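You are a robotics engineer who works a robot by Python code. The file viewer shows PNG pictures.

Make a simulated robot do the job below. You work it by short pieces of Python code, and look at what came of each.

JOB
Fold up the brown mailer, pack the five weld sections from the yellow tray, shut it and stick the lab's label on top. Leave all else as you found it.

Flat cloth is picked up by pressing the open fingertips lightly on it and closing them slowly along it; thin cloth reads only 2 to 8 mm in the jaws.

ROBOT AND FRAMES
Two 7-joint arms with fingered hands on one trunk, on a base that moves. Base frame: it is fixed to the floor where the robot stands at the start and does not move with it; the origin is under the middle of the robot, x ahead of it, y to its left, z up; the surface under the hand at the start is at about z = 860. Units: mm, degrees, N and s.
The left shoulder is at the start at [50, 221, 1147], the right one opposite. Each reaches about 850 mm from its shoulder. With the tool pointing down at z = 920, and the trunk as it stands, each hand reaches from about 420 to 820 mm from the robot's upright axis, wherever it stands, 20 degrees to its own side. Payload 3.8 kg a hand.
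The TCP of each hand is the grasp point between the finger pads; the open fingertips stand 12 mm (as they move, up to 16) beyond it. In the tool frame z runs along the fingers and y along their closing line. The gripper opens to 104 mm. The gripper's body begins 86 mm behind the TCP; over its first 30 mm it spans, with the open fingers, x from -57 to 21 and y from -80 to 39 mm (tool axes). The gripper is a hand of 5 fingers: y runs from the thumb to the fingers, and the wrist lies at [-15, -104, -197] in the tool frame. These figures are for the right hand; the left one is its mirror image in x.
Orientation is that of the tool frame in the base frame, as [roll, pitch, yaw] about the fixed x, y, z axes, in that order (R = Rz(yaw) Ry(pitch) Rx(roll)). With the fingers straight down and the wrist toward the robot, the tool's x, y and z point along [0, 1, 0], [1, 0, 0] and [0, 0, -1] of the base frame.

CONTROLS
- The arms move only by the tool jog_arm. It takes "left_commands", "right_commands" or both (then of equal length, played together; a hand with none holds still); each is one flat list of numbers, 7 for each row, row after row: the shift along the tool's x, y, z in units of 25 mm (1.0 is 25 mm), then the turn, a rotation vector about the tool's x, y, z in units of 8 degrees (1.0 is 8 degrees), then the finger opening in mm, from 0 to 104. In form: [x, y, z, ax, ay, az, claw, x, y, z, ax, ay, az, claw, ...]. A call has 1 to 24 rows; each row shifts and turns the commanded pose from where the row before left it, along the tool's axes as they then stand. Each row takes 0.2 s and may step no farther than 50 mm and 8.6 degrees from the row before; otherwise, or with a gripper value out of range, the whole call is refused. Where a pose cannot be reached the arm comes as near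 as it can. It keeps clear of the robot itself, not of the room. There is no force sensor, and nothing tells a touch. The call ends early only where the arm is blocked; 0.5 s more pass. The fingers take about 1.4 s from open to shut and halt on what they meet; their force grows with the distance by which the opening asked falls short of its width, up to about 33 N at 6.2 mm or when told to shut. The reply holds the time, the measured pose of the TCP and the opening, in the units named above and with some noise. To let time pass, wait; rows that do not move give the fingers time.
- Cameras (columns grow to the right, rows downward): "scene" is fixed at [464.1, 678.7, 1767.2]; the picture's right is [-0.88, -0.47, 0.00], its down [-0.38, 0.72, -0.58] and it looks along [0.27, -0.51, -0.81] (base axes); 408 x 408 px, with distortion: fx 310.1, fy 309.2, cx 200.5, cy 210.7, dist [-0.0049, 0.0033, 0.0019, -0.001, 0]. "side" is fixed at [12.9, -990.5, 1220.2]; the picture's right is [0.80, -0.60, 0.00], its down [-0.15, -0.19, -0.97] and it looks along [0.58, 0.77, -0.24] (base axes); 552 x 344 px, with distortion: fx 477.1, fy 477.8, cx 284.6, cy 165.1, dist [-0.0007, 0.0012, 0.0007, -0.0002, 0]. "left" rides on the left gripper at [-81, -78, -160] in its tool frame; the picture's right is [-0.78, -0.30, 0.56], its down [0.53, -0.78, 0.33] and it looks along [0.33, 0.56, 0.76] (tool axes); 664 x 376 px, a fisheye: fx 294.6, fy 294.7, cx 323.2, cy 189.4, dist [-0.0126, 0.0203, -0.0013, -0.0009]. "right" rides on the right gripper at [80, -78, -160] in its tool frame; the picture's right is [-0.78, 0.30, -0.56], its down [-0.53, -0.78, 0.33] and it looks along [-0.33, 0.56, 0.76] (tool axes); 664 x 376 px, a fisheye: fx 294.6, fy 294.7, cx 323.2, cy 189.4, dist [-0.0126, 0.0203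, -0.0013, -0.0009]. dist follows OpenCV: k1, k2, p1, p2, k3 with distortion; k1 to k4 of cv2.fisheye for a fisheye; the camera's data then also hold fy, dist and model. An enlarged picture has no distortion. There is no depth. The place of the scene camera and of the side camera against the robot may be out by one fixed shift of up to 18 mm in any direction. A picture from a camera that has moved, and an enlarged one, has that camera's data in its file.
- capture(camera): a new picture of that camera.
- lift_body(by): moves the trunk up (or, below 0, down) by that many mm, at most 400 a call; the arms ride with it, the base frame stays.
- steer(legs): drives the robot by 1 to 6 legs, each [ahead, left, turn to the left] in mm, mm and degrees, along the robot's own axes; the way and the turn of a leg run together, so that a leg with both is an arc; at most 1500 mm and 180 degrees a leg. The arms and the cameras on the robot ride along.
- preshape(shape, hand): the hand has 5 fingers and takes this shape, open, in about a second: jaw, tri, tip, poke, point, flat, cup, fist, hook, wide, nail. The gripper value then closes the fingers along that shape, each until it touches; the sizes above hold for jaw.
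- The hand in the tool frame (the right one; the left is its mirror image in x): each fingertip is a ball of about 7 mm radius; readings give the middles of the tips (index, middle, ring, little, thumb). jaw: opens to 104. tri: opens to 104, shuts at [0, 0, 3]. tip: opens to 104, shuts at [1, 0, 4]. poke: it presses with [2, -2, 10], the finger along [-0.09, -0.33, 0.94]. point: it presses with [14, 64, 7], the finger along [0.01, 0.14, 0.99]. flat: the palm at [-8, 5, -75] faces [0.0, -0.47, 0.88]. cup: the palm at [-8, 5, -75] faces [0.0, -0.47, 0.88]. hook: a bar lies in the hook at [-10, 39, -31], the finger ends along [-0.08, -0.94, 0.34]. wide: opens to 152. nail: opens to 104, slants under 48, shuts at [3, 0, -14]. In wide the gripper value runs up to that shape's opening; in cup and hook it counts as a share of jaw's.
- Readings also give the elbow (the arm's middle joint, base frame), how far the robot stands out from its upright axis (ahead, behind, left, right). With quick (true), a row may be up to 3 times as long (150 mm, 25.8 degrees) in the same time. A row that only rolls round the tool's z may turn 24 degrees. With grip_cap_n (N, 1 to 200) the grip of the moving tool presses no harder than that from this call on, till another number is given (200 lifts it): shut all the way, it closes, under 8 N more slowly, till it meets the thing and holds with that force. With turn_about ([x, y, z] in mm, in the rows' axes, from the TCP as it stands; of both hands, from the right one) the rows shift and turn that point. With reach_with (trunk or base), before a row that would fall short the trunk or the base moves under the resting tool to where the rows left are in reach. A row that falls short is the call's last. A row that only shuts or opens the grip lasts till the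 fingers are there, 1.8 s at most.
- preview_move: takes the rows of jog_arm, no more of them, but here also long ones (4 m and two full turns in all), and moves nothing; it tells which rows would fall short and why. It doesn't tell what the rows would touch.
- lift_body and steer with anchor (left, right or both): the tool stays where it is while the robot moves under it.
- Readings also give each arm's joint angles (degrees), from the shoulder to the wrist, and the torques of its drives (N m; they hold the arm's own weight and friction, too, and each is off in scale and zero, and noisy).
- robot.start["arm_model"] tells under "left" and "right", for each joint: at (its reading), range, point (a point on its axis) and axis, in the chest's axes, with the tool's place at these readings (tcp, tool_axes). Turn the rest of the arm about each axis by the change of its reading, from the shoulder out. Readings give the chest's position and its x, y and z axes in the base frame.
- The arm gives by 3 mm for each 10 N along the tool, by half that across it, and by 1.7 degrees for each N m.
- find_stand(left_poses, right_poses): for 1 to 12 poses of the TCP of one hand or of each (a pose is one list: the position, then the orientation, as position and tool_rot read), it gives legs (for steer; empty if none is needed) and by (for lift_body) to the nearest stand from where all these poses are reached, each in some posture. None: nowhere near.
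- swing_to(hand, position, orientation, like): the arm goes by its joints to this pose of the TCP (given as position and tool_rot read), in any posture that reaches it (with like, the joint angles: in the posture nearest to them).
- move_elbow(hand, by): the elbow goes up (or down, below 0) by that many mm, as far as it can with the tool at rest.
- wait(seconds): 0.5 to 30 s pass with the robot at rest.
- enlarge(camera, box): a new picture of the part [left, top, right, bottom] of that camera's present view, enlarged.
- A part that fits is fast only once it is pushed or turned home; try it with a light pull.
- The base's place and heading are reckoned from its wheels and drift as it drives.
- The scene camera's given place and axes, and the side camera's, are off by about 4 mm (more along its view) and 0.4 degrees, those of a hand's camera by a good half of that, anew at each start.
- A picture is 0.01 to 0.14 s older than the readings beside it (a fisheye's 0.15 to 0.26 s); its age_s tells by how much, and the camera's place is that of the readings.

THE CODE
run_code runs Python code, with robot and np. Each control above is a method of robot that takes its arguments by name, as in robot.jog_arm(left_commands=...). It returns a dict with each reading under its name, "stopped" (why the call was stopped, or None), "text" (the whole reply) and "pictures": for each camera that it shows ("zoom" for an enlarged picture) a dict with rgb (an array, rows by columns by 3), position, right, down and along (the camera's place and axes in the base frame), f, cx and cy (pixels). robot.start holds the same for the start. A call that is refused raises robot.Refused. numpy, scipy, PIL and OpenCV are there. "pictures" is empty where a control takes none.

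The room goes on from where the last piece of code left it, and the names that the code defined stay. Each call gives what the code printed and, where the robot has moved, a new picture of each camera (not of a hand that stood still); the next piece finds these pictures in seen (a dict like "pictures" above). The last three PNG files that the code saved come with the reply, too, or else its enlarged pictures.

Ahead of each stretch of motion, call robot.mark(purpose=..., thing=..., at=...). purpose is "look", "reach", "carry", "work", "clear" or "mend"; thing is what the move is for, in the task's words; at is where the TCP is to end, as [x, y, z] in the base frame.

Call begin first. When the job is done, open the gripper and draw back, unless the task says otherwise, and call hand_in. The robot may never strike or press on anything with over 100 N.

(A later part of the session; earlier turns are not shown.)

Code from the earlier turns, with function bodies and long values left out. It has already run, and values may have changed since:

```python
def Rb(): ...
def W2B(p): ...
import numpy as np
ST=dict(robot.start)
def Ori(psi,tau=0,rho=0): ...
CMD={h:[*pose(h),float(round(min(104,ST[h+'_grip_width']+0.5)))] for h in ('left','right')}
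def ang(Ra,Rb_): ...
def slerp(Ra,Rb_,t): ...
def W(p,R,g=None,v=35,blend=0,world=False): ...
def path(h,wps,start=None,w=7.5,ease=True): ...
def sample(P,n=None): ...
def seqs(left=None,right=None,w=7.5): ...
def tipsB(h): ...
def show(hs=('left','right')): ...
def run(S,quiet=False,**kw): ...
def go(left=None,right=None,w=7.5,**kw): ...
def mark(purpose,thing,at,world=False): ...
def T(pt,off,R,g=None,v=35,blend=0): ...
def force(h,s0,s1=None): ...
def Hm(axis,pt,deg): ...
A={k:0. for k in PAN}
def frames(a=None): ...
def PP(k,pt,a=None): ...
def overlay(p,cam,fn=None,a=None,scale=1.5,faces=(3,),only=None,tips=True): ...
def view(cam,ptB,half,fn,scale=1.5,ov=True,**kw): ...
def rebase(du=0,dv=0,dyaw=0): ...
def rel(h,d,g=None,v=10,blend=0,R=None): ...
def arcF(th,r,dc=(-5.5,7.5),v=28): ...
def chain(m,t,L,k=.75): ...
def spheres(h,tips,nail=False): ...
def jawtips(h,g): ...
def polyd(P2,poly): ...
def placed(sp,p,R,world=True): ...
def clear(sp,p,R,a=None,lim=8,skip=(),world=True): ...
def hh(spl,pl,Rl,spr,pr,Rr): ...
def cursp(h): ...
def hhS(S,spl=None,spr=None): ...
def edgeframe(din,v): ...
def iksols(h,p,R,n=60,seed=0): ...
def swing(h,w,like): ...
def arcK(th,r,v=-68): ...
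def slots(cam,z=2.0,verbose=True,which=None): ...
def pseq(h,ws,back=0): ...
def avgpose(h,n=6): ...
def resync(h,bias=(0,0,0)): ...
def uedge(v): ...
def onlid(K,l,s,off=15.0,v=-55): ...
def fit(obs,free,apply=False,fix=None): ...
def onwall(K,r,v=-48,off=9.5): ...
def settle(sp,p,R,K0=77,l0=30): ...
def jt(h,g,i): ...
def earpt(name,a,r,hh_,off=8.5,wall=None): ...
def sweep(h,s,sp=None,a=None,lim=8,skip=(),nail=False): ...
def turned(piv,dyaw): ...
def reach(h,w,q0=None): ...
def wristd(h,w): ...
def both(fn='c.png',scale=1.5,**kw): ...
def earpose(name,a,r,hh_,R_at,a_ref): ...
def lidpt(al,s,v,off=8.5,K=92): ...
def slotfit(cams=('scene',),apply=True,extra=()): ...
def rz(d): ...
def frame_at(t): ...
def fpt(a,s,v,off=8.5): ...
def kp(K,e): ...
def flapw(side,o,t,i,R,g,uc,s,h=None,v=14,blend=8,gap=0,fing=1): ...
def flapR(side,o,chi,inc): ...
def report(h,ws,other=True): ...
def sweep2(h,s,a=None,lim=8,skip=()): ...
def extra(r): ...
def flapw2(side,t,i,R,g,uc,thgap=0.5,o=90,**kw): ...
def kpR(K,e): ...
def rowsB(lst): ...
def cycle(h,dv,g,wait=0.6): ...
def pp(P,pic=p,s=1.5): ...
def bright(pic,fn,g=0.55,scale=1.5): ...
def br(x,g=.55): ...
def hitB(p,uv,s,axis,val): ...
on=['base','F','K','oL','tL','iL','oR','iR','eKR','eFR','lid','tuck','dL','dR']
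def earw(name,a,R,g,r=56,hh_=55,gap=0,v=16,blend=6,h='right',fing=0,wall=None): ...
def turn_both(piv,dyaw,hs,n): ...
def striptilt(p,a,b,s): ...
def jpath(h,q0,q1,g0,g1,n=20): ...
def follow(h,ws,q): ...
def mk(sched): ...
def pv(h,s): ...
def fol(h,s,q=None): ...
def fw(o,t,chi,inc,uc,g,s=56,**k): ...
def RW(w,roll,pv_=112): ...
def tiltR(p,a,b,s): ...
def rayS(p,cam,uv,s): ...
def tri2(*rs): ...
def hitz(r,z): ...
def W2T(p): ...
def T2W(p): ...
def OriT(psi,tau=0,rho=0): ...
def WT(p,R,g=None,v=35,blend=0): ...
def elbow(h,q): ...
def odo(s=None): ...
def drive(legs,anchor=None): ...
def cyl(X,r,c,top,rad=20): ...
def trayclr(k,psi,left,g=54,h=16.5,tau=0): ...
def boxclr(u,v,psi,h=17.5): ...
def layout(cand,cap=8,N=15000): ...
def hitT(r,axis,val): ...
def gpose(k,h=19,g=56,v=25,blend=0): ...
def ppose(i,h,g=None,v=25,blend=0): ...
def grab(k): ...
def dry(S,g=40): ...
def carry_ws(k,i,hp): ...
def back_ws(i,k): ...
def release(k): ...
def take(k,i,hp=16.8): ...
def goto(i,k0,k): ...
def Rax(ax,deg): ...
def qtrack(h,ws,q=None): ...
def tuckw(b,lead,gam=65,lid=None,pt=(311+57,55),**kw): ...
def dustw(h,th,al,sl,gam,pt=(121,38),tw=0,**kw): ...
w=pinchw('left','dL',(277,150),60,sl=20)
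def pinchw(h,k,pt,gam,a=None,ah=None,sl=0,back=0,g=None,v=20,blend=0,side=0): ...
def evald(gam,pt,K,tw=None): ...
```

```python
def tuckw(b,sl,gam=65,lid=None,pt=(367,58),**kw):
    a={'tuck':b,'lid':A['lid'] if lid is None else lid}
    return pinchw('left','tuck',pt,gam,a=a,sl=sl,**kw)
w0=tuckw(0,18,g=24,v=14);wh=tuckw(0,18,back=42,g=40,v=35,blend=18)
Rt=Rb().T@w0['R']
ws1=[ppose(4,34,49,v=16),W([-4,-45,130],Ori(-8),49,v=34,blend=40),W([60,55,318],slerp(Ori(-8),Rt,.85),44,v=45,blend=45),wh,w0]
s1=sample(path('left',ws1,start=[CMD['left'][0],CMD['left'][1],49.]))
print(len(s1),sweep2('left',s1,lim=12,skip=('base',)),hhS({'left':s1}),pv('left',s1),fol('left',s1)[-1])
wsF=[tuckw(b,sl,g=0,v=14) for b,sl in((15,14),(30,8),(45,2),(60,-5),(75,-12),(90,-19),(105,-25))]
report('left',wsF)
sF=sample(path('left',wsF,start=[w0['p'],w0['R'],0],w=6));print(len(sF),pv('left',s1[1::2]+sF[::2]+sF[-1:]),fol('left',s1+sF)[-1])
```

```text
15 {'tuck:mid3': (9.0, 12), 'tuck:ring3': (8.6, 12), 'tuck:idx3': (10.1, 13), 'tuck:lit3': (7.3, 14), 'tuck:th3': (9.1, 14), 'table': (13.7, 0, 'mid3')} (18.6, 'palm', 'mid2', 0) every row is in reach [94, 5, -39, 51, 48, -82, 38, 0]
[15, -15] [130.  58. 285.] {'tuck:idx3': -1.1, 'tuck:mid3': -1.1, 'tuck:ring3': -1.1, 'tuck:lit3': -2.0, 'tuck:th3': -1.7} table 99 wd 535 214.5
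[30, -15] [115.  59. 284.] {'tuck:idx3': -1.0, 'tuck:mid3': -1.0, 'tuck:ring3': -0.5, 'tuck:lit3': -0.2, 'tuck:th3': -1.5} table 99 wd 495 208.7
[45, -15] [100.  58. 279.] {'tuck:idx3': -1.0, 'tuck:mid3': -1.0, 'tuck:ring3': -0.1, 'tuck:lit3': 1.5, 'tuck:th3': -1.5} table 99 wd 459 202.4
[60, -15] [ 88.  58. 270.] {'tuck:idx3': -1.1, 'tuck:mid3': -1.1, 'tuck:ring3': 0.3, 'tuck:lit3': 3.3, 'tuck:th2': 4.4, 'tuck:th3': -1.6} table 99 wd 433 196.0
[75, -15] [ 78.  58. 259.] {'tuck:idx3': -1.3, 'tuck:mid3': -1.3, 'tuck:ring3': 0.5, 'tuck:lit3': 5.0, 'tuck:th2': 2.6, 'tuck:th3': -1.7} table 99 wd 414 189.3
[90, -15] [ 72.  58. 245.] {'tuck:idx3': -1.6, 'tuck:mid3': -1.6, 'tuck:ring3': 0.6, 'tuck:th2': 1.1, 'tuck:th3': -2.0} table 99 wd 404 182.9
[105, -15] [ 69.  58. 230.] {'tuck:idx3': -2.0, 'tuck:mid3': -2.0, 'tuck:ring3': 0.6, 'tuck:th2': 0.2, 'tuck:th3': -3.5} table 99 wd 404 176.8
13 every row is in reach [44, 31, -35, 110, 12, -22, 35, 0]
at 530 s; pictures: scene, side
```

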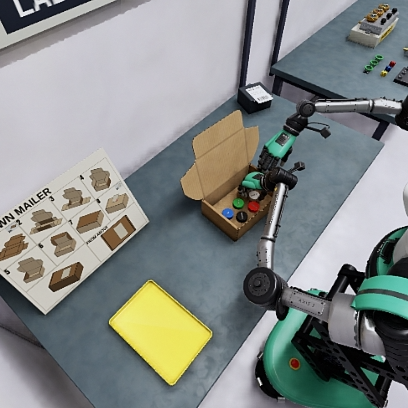

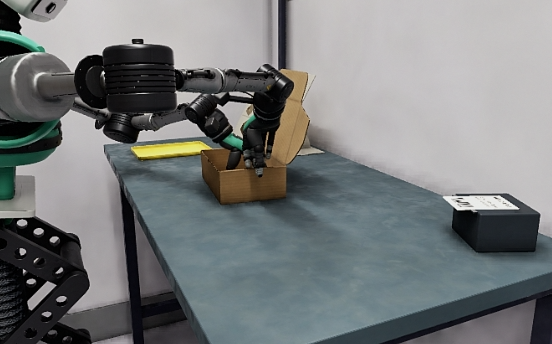

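```python
release('white')
ws1=[ppose(4,34,49,v=16),W([-4,-45,130],Ori(-8),49,v=34,blend=40),W([60,55,326],slerp(Ori(-8),Rt,.85),44,v=45,blend=40),tuckw(0,18,back=46,g=40,v=30,blend=14),w0]
S=seqs(left=ws1);print(sweep2('left',S['left'],lim=12,skip=('base',)))
mark('reach','mailer tuck flap',w0['p'],world=True)
r=run(S,grip_cap_n=8);extra(r)
pl=view('left',PP('tuck',[367,58,1.5]),100,'a.png',only=['tuck','lid'],scale=1.2)
ps=view('scene',[0,0,40],45,'b.png',ov=False,scale=1.8)
```

```text
open 46.8
{'tuck:idx3': (10.0, 14), 'tuck:mid3': (8.7, 13), 'tuck:ring3': (8.3, 13), 'tuck:lit3': (7.3, 15), 'tuck:th3': (9.1, 15), 'table': (13.7, 0, 'mid3')}
t 534.7
left tcpB [146.   60.  284.8] err [1.1 1.5 1.8] rot 0.2 g 27.4 q [96, 6, -42, 50, 52, -80, 39]
   tips [[165.6, 55.5, 283.2], [164.7, 70.9, 275.9], [162.5, 87.7, 272.6], [162.0, 105.5, 278.2], [127.1, 57.0, 282.9]]
at 535 s; pictures: scene, left, side, a.png, b.png
```

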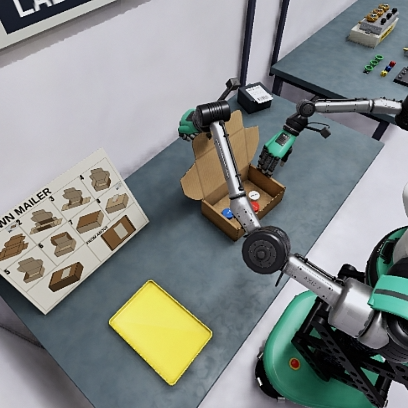

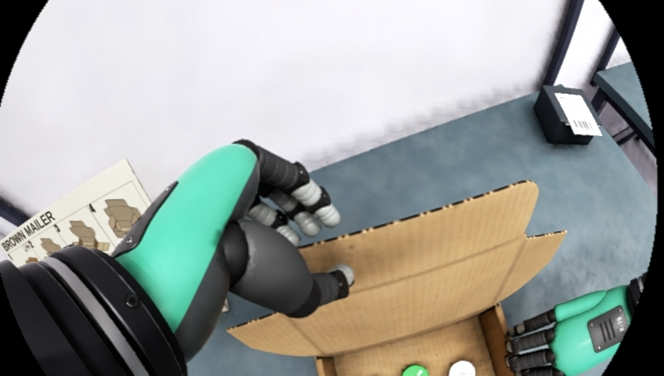

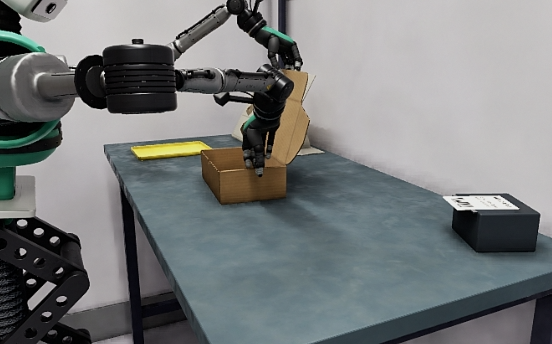

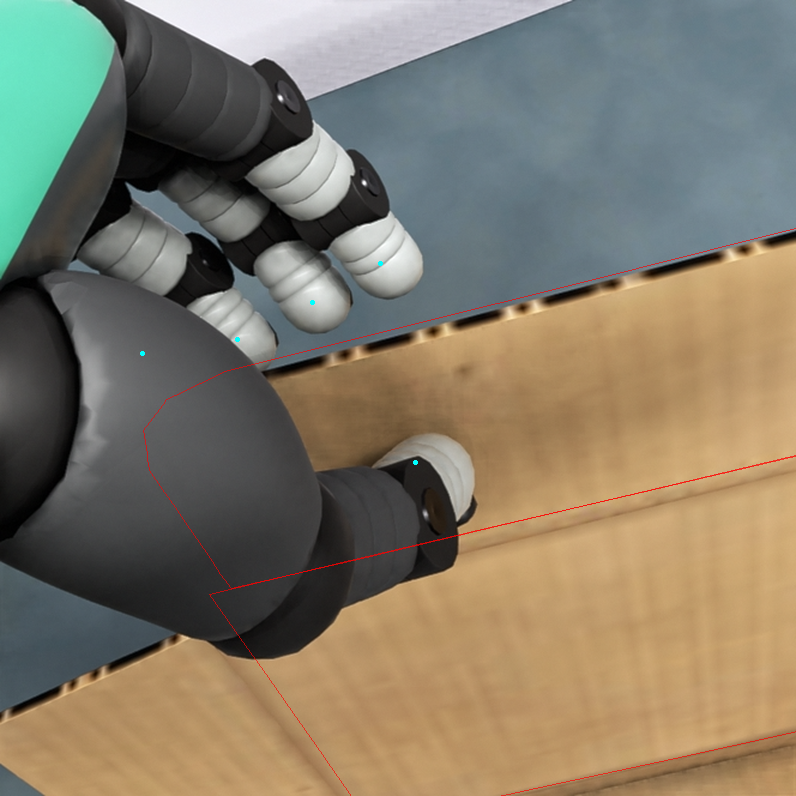

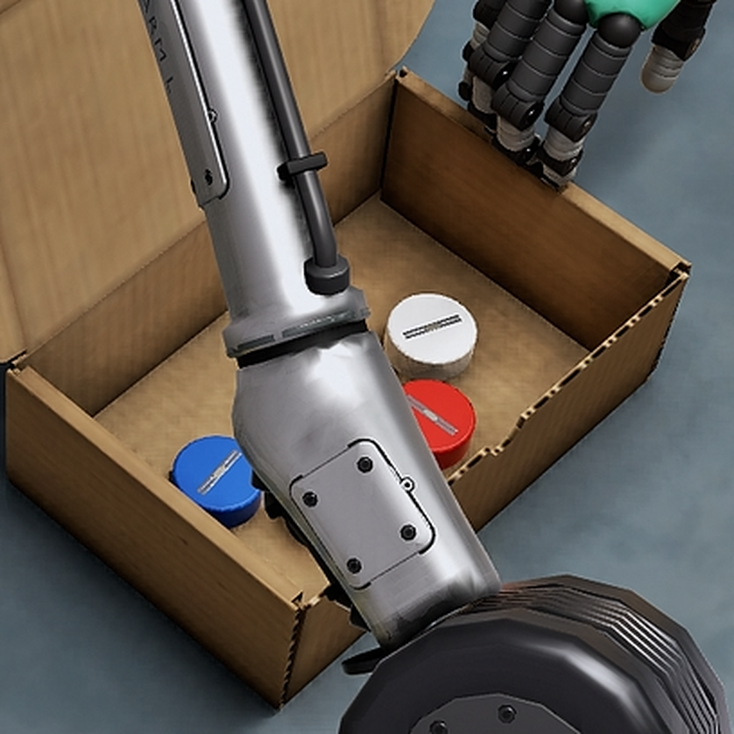

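```python
mark('work','mailer tuck flap',wsF[-1]['p'],world=True)
r=run({'left':[(CMD['left'][0],CMD['left'][1],0.)]},quiet=True);print('g',ST['left_grip_width'],ST['left_fingertips'])
r=go(left=wsF,w=6);extra(r)
a_={'tuck':105}
pl=view('left',PP('tuck',[350,30,1.5],a_),130,'a.png',only=['tuck','lid'],scale=1.2,a=a_)
pa=view('side',[90,0,200],70,'b.png',only=['tuck','lid','dR','dL'],scale=1.8,a=a_)
ps=view('scene',[90,0,190],55,'c.png',only=['tuck','lid','dR','dL'],scale=1.8,a=a_)
```

```text
g 1.1 [[-6.6, 4.7, 4.1], [11.0, 5.9, 2.9], [27.3, 5.2, 1.5], [43.3, 8.1, -12.0], [0.1, -8.6, 3.4]]
t 539.3
left tcpB [ 65.9  59.5 243.6] err [-3.   1.2 13.4] rot 1.2 g 1.4 q [46, 32, -37, 111, 10, -21, 39]
   tips [[73.5, 49.1, 252.6], [77.2, 66.0, 249.2], [80.4, 84.3, 247.7], [77.1, 102.0, 257.1], [65.2, 57.3, 242.5]]
at 539 s; pictures: scene, left, side, a.png, b.png, c.png
```

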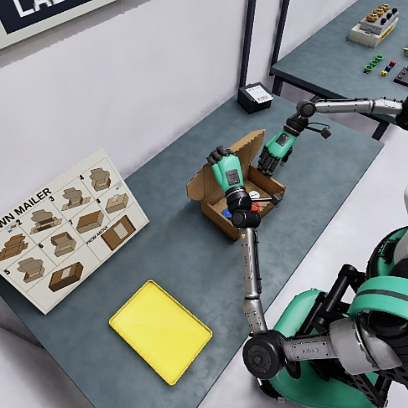

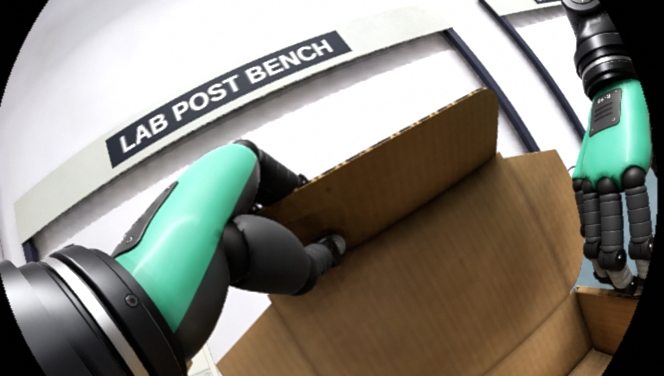

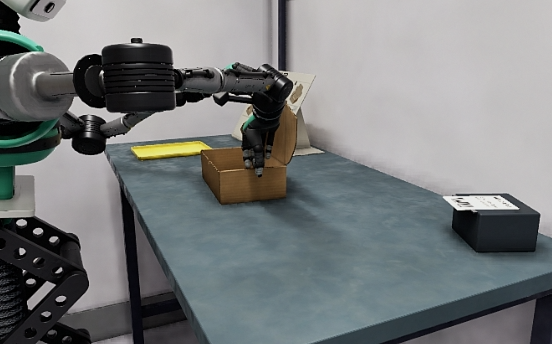

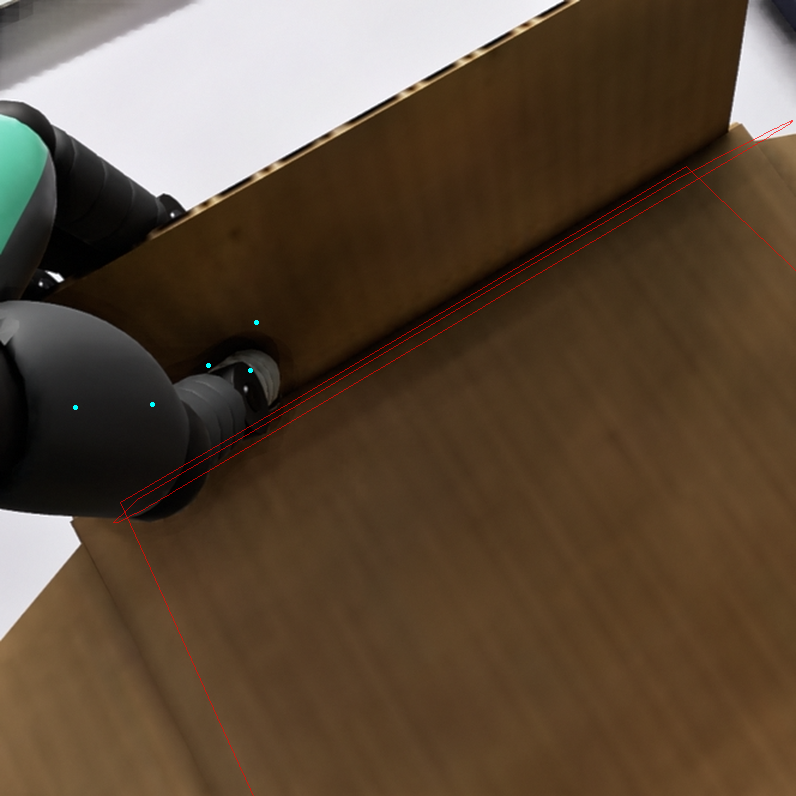

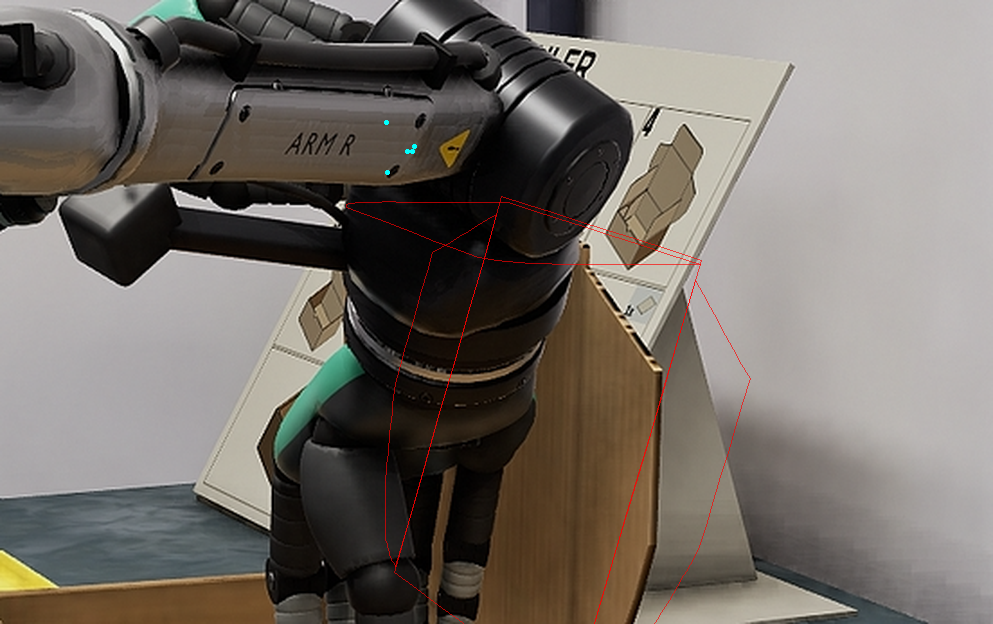

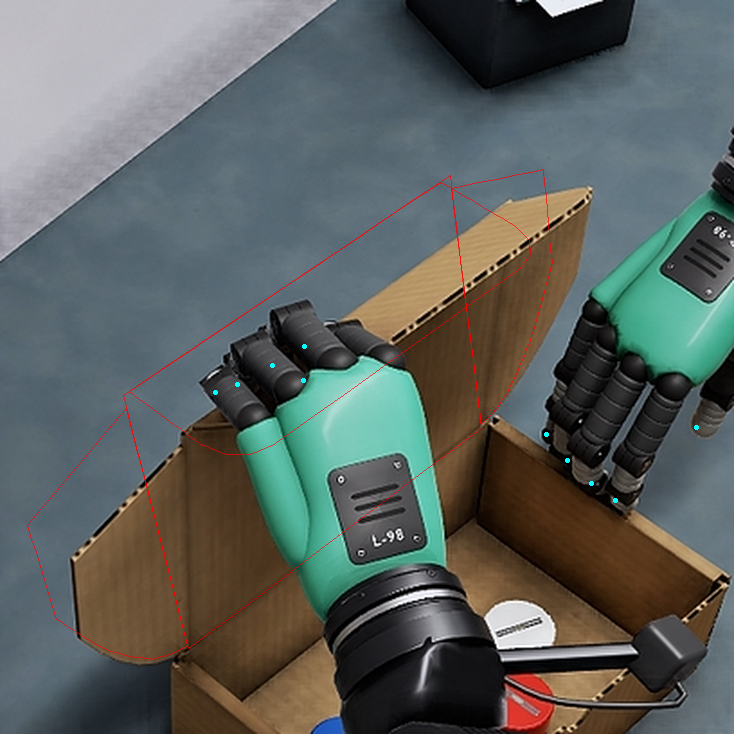

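```python
Sload=dict(ST)
mark('mend','mailer tuck flap',rel('left',[-3,0,12])['p'],world=True)
r=run(seqs(left=[rel('left',[-3,0,12],v=7)]));extra(r);print(force('left',ST,Sload))
a_={'tuck':45,'lid':0}
pl=view('left',PP('tuck',[330,0,1.5],a_),170,'a.png',only=['tuck','lid','dR'],scale=1.3,a=a_)
pa=view('side',[90,0,200],70,'b.png',only=['tuck','lid','dR','dL'],scale=1.8,a=a_)
ps=view('scene',[70,0,190],62,'c.png',only=on,scale=2,a=a_)
```

```text
t 540.2
left tcpB [ 64.7  59.9 247.4] err [-1.3  1.6  5.2] rot 0.5 g 0.8 q [47, 33, -37, 112, 11, -23, 39]
   tips [[71.3, 51.2, 254.9], [75.7, 67.2, 251.7], [78.2, 84.9, 250.2], [76.0, 102.4, 260.8], [63.3, 58.0, 244.4]]
(array([ 1.9, -0.5, 10.6]), array([-6.62,  1.28, -3.9 , -3.14,  0.26, -1.9 , -0.15]))
at 540 s; pictures: scene, left, side, a.png, b.png, c.png
```

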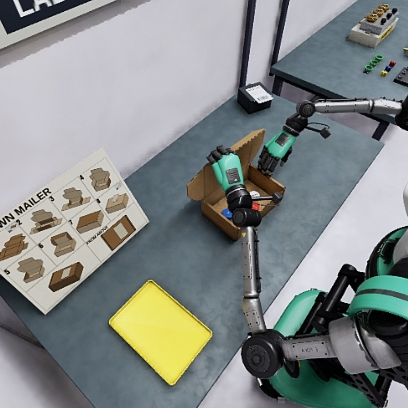

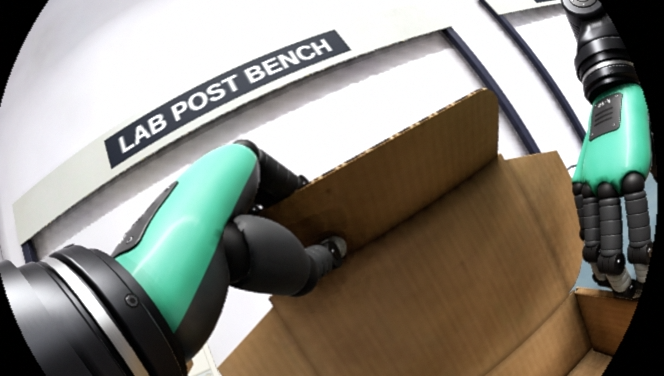

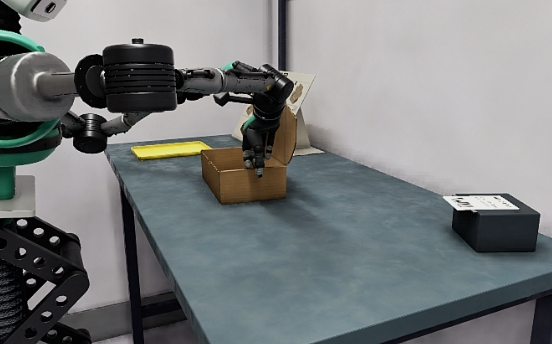

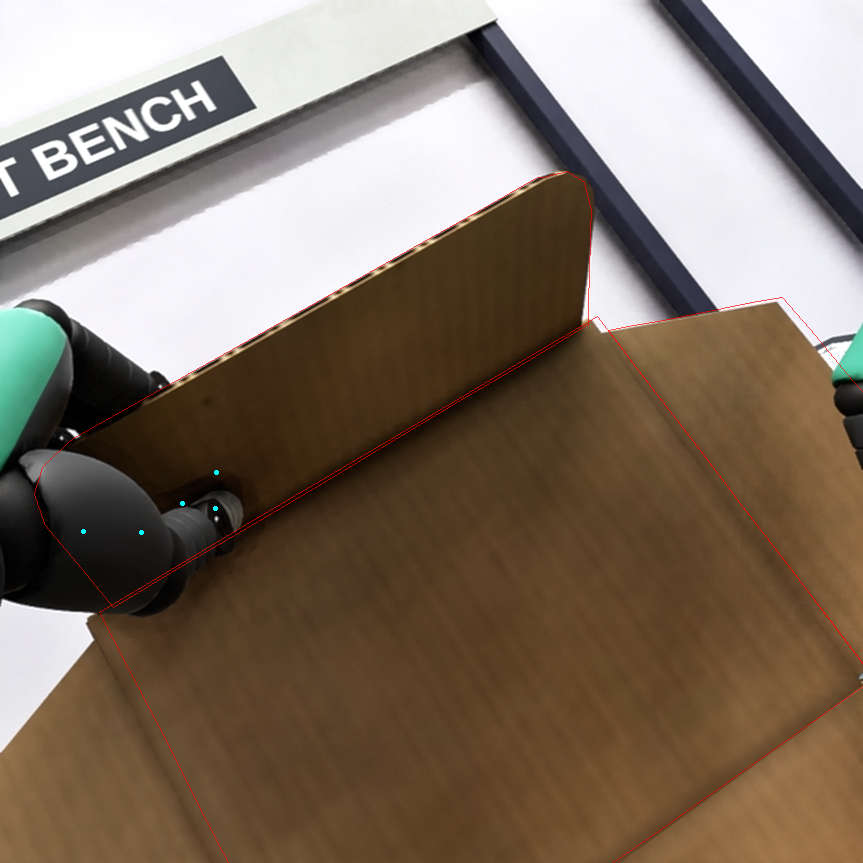

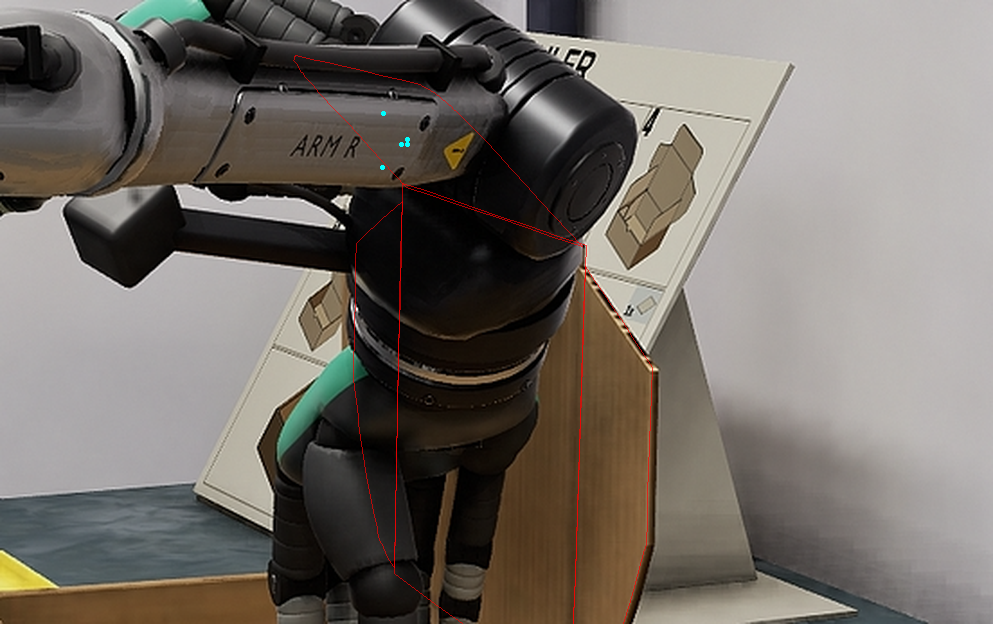

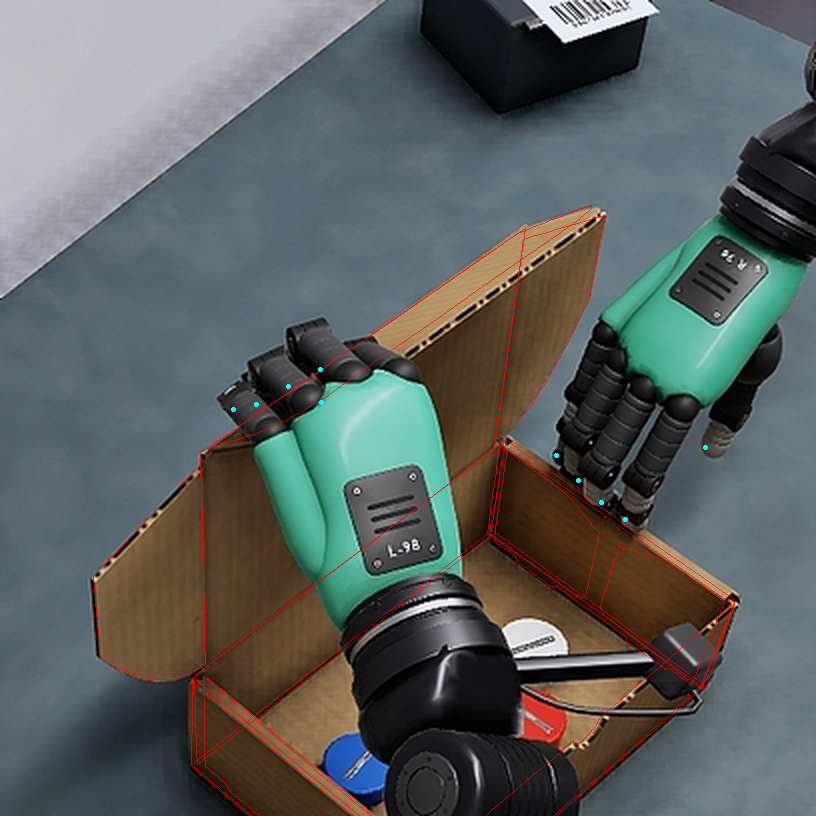

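```python
wm=tuckw(40,25,lid=-1,pt=(311+38,58),g=13,v=12);w1=tuckw(30,22,lid=-3,pt=(311+57,58),g=13,v=12)
print(W2B(wm['p']),W2B(w1['p']),ang(w1['R'],CMD['left'][1]))
mark('mend','mailer tuck flap',w1['p'],world=True)
r=run({'left':[(CMD['left'][0]+[0,0,3],CMD['left'][1],13.)]+sample(path('left',[wm,w1],start=[CMD['left'][0]+[0,0,3],CMD['left'][1],13.]))},quiet=True);extra(r)
r=run({'left':[(CMD['left'][0],CMD['left'][1],0.)]*2},grip_cap_n=30);extra(r);print(ST['left_fingertips'])
a_={'tuck':30,'lid':-3}
pl=view('left',PP('tuck',[330,0,1.5],a_),170,'a.png',only=['tuck','lid','dR'],scale=1.3,a=a_)
ps=view('scene',[70,0,190],62,'c.png',only=on,scale=2,a=a_)
```

```text
[ 64.64793205  58.44696864 265.17830438] [ 69.43062584  58.46593794 286.74893473] 27.642997192362518
t 543.4
left tcpB [ 70.3  60.2 289.8] err [0.9 1.8 3.1] rot 0.3 g 0.5 q [51, 16, -27, 112, 12, -58, 45]
   tips [[76.3, 54.4, 293.6], [78.0, 69.6, 288.5], [80.7, 86.0, 283.1], [78.1, 105.4, 290.5], [67.7, 58.3, 284.0]]
[[-5.6, 5.9, 4.1], [10.4, 5.9, 2.4], [27.8, 6.5, 1.2], [42.1, 12.9, -12.7], [0.0, -6.2, 2.4]]
at 543 s; pictures: scene, left, side, a.png, c.png
```

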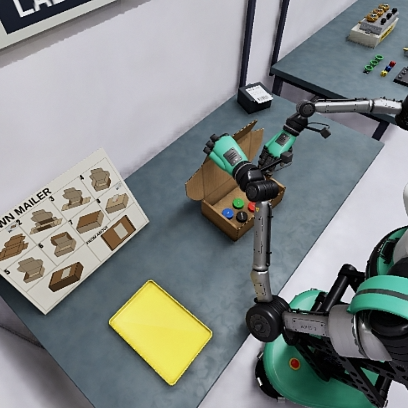

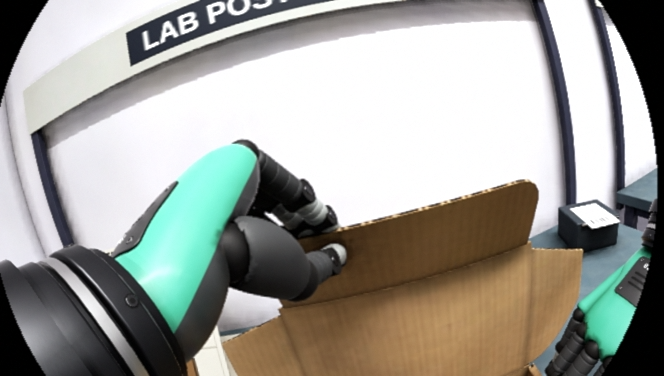

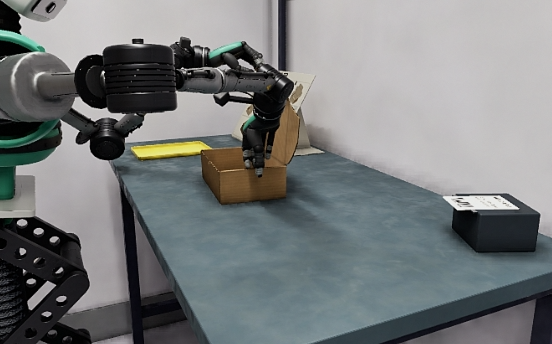

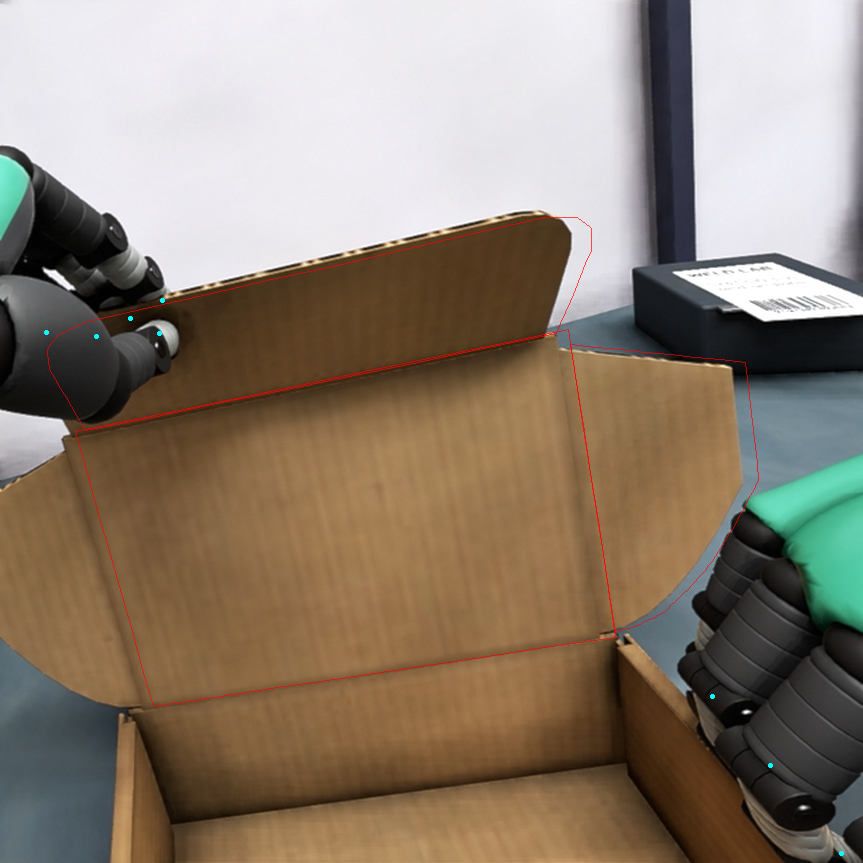

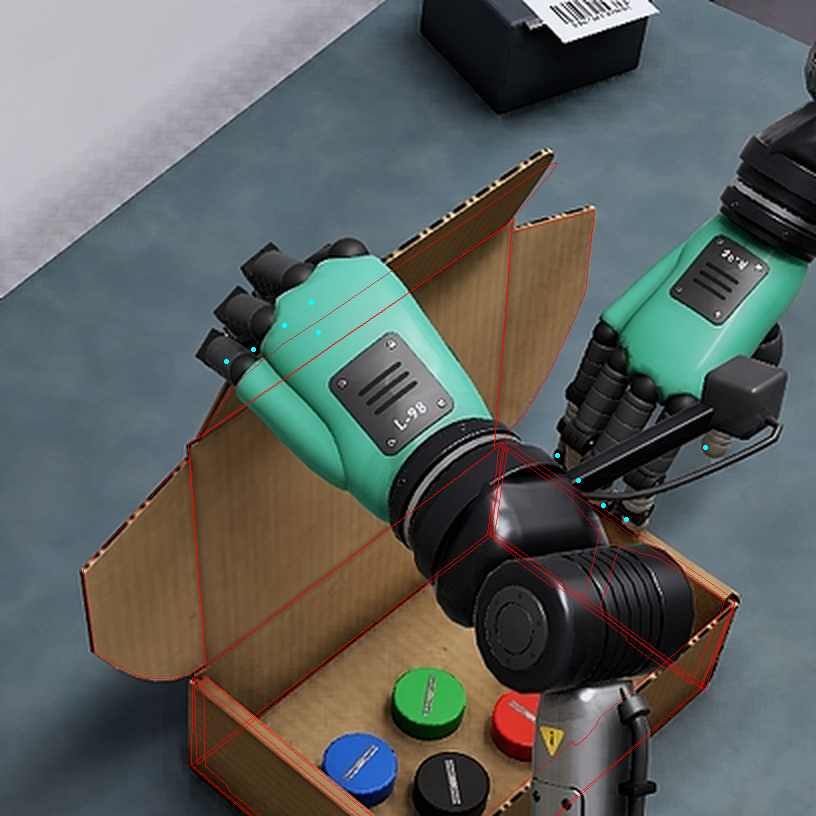

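```python
wsF=[tuckw(b,sl,lid=l,pt=(311+57,58),g=0,v=12) for b,sl,l in((42,20,-5),(55,15,-7),(68,8,-8))]
mark('work','mailer tuck flap',tuckw(105,-15,lid=-9)['p'],world=True)
Sf=dict(ST)
r=go(left=wsF,w=6);extra(r);print(force('left',Sf))
a_={'tuck':68,'lid':-8}
pl=view('left',PP('tuck',[330,0,1.5],a_),170,'a.png',only=['tuck','lid','dR'],scale=1.3,a=a_)
ps=view('scene',[70,0,190],62,'c.png',only=on,scale=2,a=a_)
```

```text
t 544.8
left tcpB [ 56.8  59.2 269.2] err [-0.9  0.7  6.5] rot 0.5 g 0.0 q [37, 21, -27, 115, 1, -26, 43]
   tips [[61.4, 51.3, 274.1], [66.1, 68.8, 271.1], [68.5, 84.5, 269.8], [65.9, 104.2, 273.3], [54.7, 57.5, 263.1]]
(array([ 5.1,  1.1, 10. ]), array([-6.58, -0.2 , -3.07, -2.37,  0.74, -1.38, -0.06]))
at 545 s; pictures: scene, left, side, a.png, c.png
```

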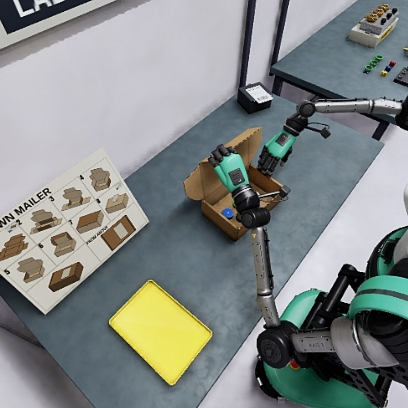

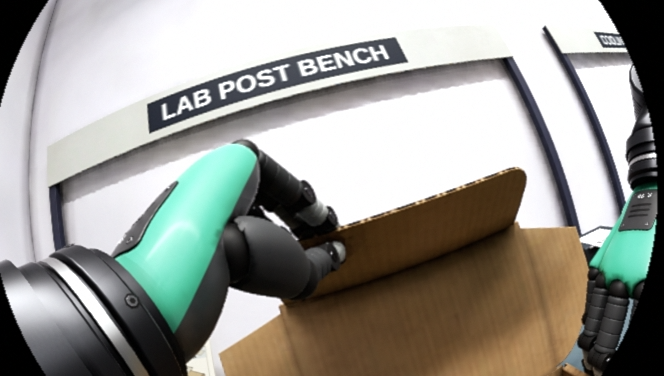

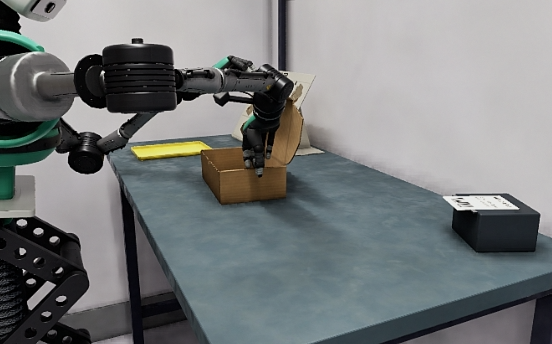

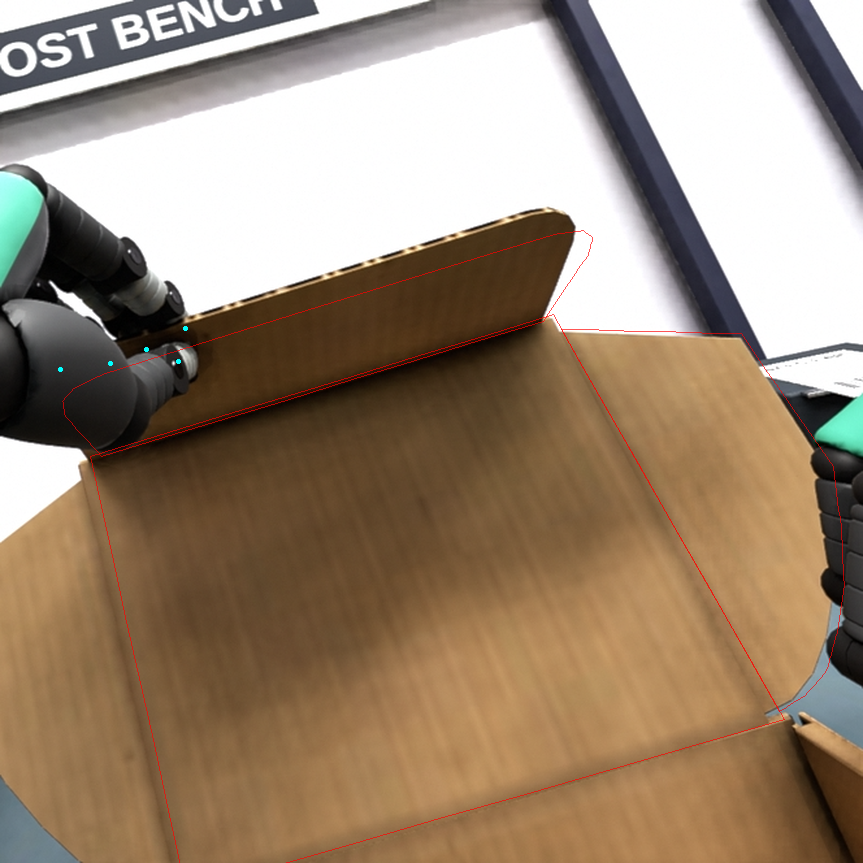

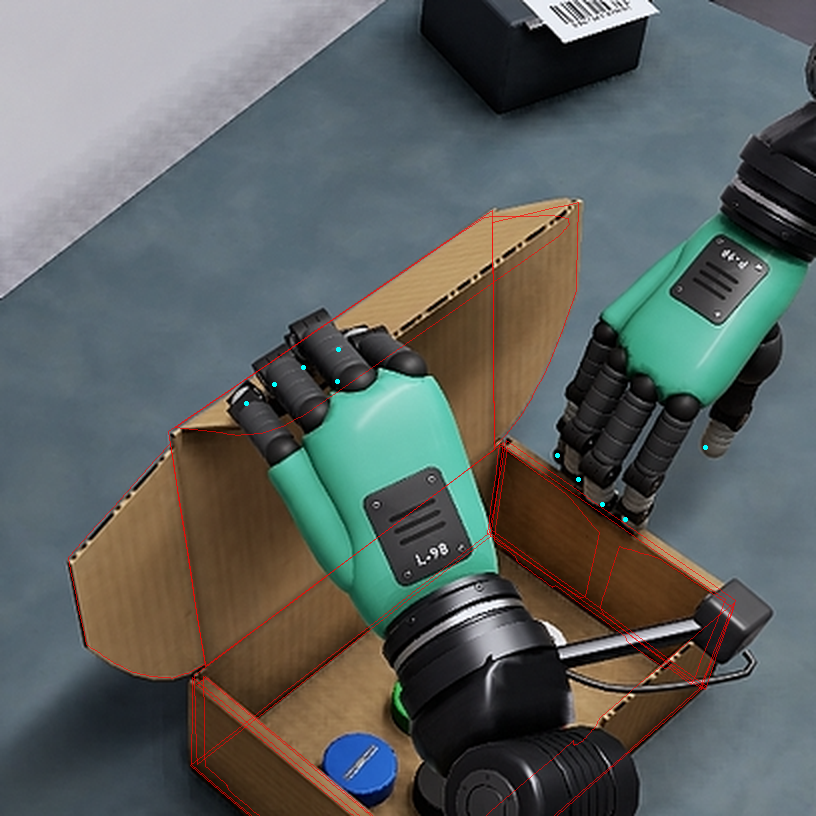

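```python
wsF=[tuckw(b,sl,lid=l,pt=(311+57,58),g=0,v=12) for b,sl,l in((82,0,-8.5),(96,-9,-9),(111,-18,-9))]
r=go(left=wsF,w=6);extra(r);print(force('left',Sf))
a_={'tuck':104,'lid':-9}
pl=view('left',PP('tuck',[330,0,1.5],a_),170,'a.png',only=['tuck','lid','dR'],scale=1.3,a=a_)
ps=view('scene',[70,0,190],62,'c.png',only=on,scale=2,a=a_)
```

```text
t 546.2
left tcpB [ 51.4  59.1 227.4] err [-0.8  0.7  6.3] rot 0.7 g 0.0 q [29, 20, -26, 106, -9, 4, 35]
   tips [[53.3, 50.9, 231.5], [59.2, 67.1, 232.7], [63.2, 83.3, 233.7], [59.1, 102.0, 242.3], [52.5, 59.1, 219.4]]
(array([12.5, -0.3,  9.5]), array([-7.05, -0.2 , -3.01, -0.45,  0.57, -1.45,  0.01]))
at 546 s; pictures: scene, left, side, a.png, c.png
```

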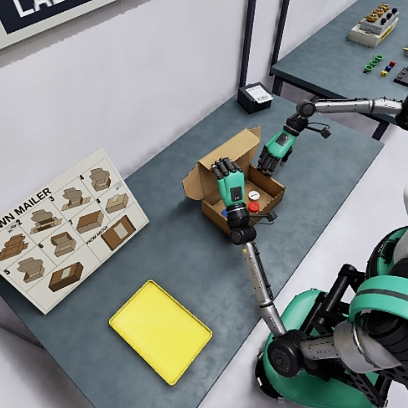

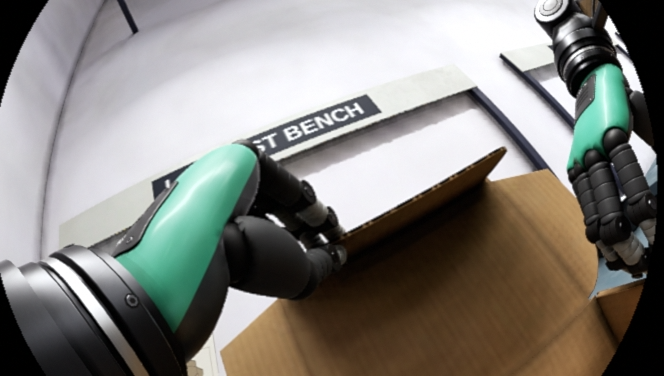

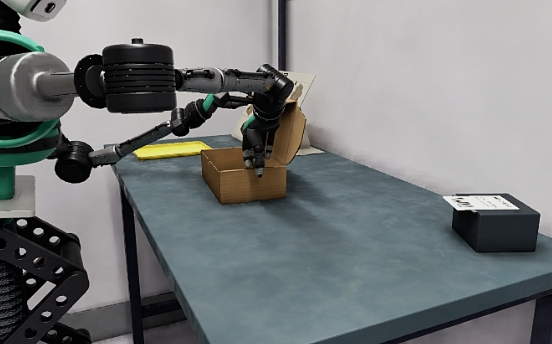

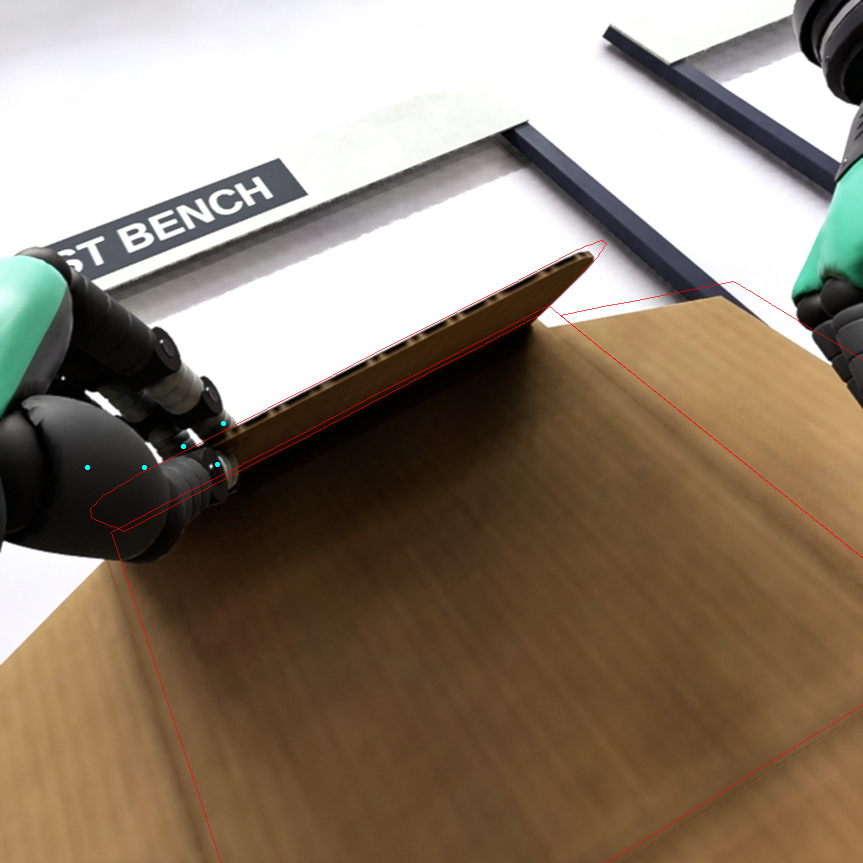

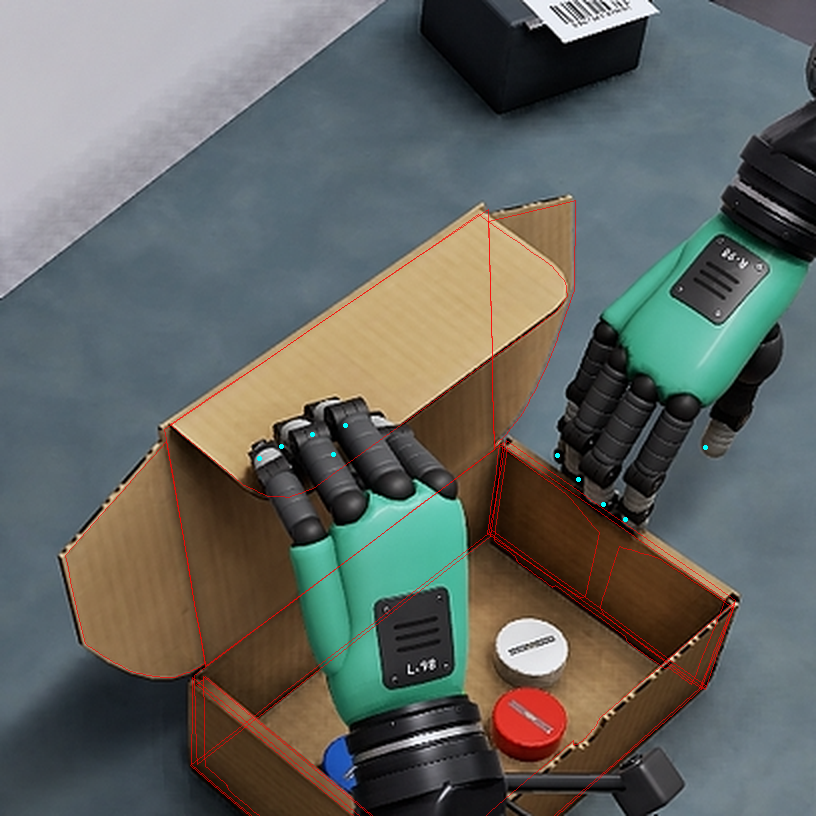

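```python
TH0=101;GAM=48;DP=(120,42)
def dw(h,th,al,sl,tw=0,**kw): return dustw(h,th,al,sl,GAM,DP,tw=tw,**kw)
def KD(th0): return [(th0-1,10,10,5),(th0-3,30,4,2),(th0-7,60,-10,-4),(86,96,-24,-8)]
aN={'lid':92-TH0,'tuck':60}
hovL=dw('left',TH0,0,10,back=38,g=36,v=25);hovR=dw('right',TH0,0,10,back=38,g=36,v=25)
RL=Rb().T@CMD['left'][1];pL=W2B(CMD['left'][0]);print(pL,W2B(hovL['p']),W2B(hovR['p']))
wsL=[W(pL+[-4,2,10],RL,30,v=10),W(pL+[-32,18,24],slerp(RL,Rb().T@hovL['R'],.1),36,v=20,blend=15),W([15,170,255],slerp(RL,Rb().T@hovL['R'],.6),36,v=40,blend=40),W(W2B(hovL['p'])+[-8,12,14],Rb().T@hovL['R'],36,v=35,blend=12),hovL]
RR=Rb().T@CMD['right'][1];pR_=W2B(CMD['right'][0])
wsR=[W(pR_+[0,-3,35],RR,55,v=22,blend=15),W([15,-195,225],slerp(RR,Rb().T@hovR['R'],.65),42,v=40,blend=45),W(W2B(hovR['p'])+[-8,-12,14],Rb().T@hovR['R'],36,v=35,blend=12),hovR]
S=seqs(left=wsL,right=wsR);print(len(S['left']),hhS(S))
print(sweep2('left',S['left'][3:],a=aN,lim=12,skip=('base',)),sweep2('right',S['right'][1:],a=aN,lim=12,skip=('base',)))
for h in('left','right'):
    rest=[dw(h,TH0,0,10,g=0)]+[dw(h,*k,g=0) for k in KD(TH0)]+[dw(h,t,96,-24,-8,g=0) for t in(73,60,47)]
    s=S[h][::2]+[(w['p'],w['R'],20) for w in rest];print(h,len(s),pv(h,s))
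    f=fol(h,S[h]+sample(path(h,rest,start=list(S[h][-1]))));n=len(S[h]);print(f[n-1],f[n+6],f[n+12],f[-1],max(x[-1] for x in f))
```

```text
[ 52.16285952  58.35477581 221.14966628] [104.44207622 181.0302067  228.11314526] [ 104.44207622 -181.0302067   228.11314526]
17 (167.3, 'idx3', 'ring1', 1)
{'tuck:ring3': (9.3, 0), 'table': (99, 0)} {'table': (99, 0)}
left 17 every row is in reach
[80, 34, -43, 70, 78, -70, 37, 0] [76, 39, -51, 98, 49, -77, 89, 0] [69, 35, -55, 118, 25, -97, 142, 0] [49, 48, -71, 130, -31, -79, 171, 0] 0
right 17 every row is in reach
[127, 63, -113, 94, 102, -42, 60, 0] [135, 56, -121, 113, 65, -59, 125, 0] [98, 47, -84, 125, 40, -101, 172, 0] [49, 46, -75, 134, -35, -101, 172, 0] 0
at 546 s; pictures: scene, side
```

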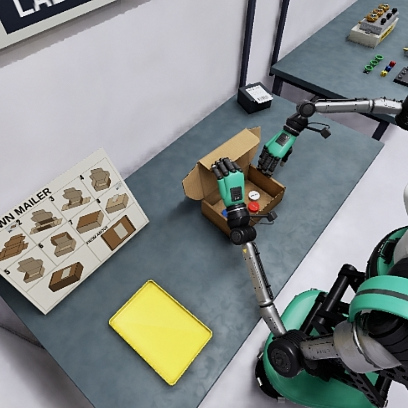

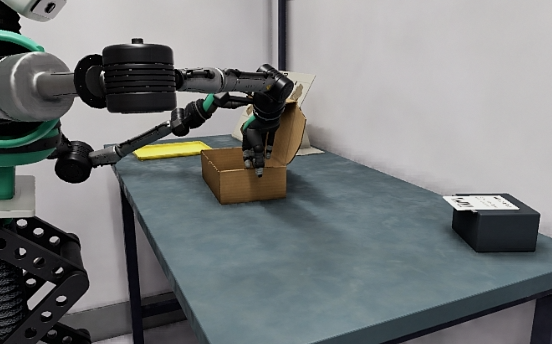

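```python
mark('reach','mailer dust flaps',hovL['p'],world=True)
r=run(S);extra(r)
a_={'tuck':60,'lid':-9}
pl=view('left',PP('lid',[270,60,1.5],a_),150,'a.png',only=['tuck','lid','dL'],scale=1.3,a=a_)
pr=view('right',PP('lid',[270,-60,1.5],a_),150,'b.png',only=['tuck','lid','dR'],scale=1.3,a=a_)
ps=view('scene',[70,0,170],62,'c.png',only=on,scale=2.2,a=a_)
```

```text
t 550.1
left tcpB [106.5 182.6 228.5] err [2.  1.6 0.4] rot 0.2 g 35.1 q [81, 33, -41, 69, 78, -72, 37]
   tips [[131.8, 178.8, 228.0], [129.2, 190.9, 216.1], [129.1, 205.7, 208.6], [128.2, 224.4, 208.0], [81.1, 177.5, 227.7]]
right tcpB [ 104.6 -178.3  227.2] err [ 0.2  2.7 -0.9] rot 0.4 g 35.5 q [126, 63, -112, 94, 101, -43, 60]
   tips [[130.3, -173.8, 226.6], [128.6, -186.9, 215.1], [127.2, -201.2, 208.0], [126.7, -221.4, 207.4], [78.5, -173.4, 226.4]]
at 550 s; pictures: scene, right, left, side, a.png, b.png, c.png
```

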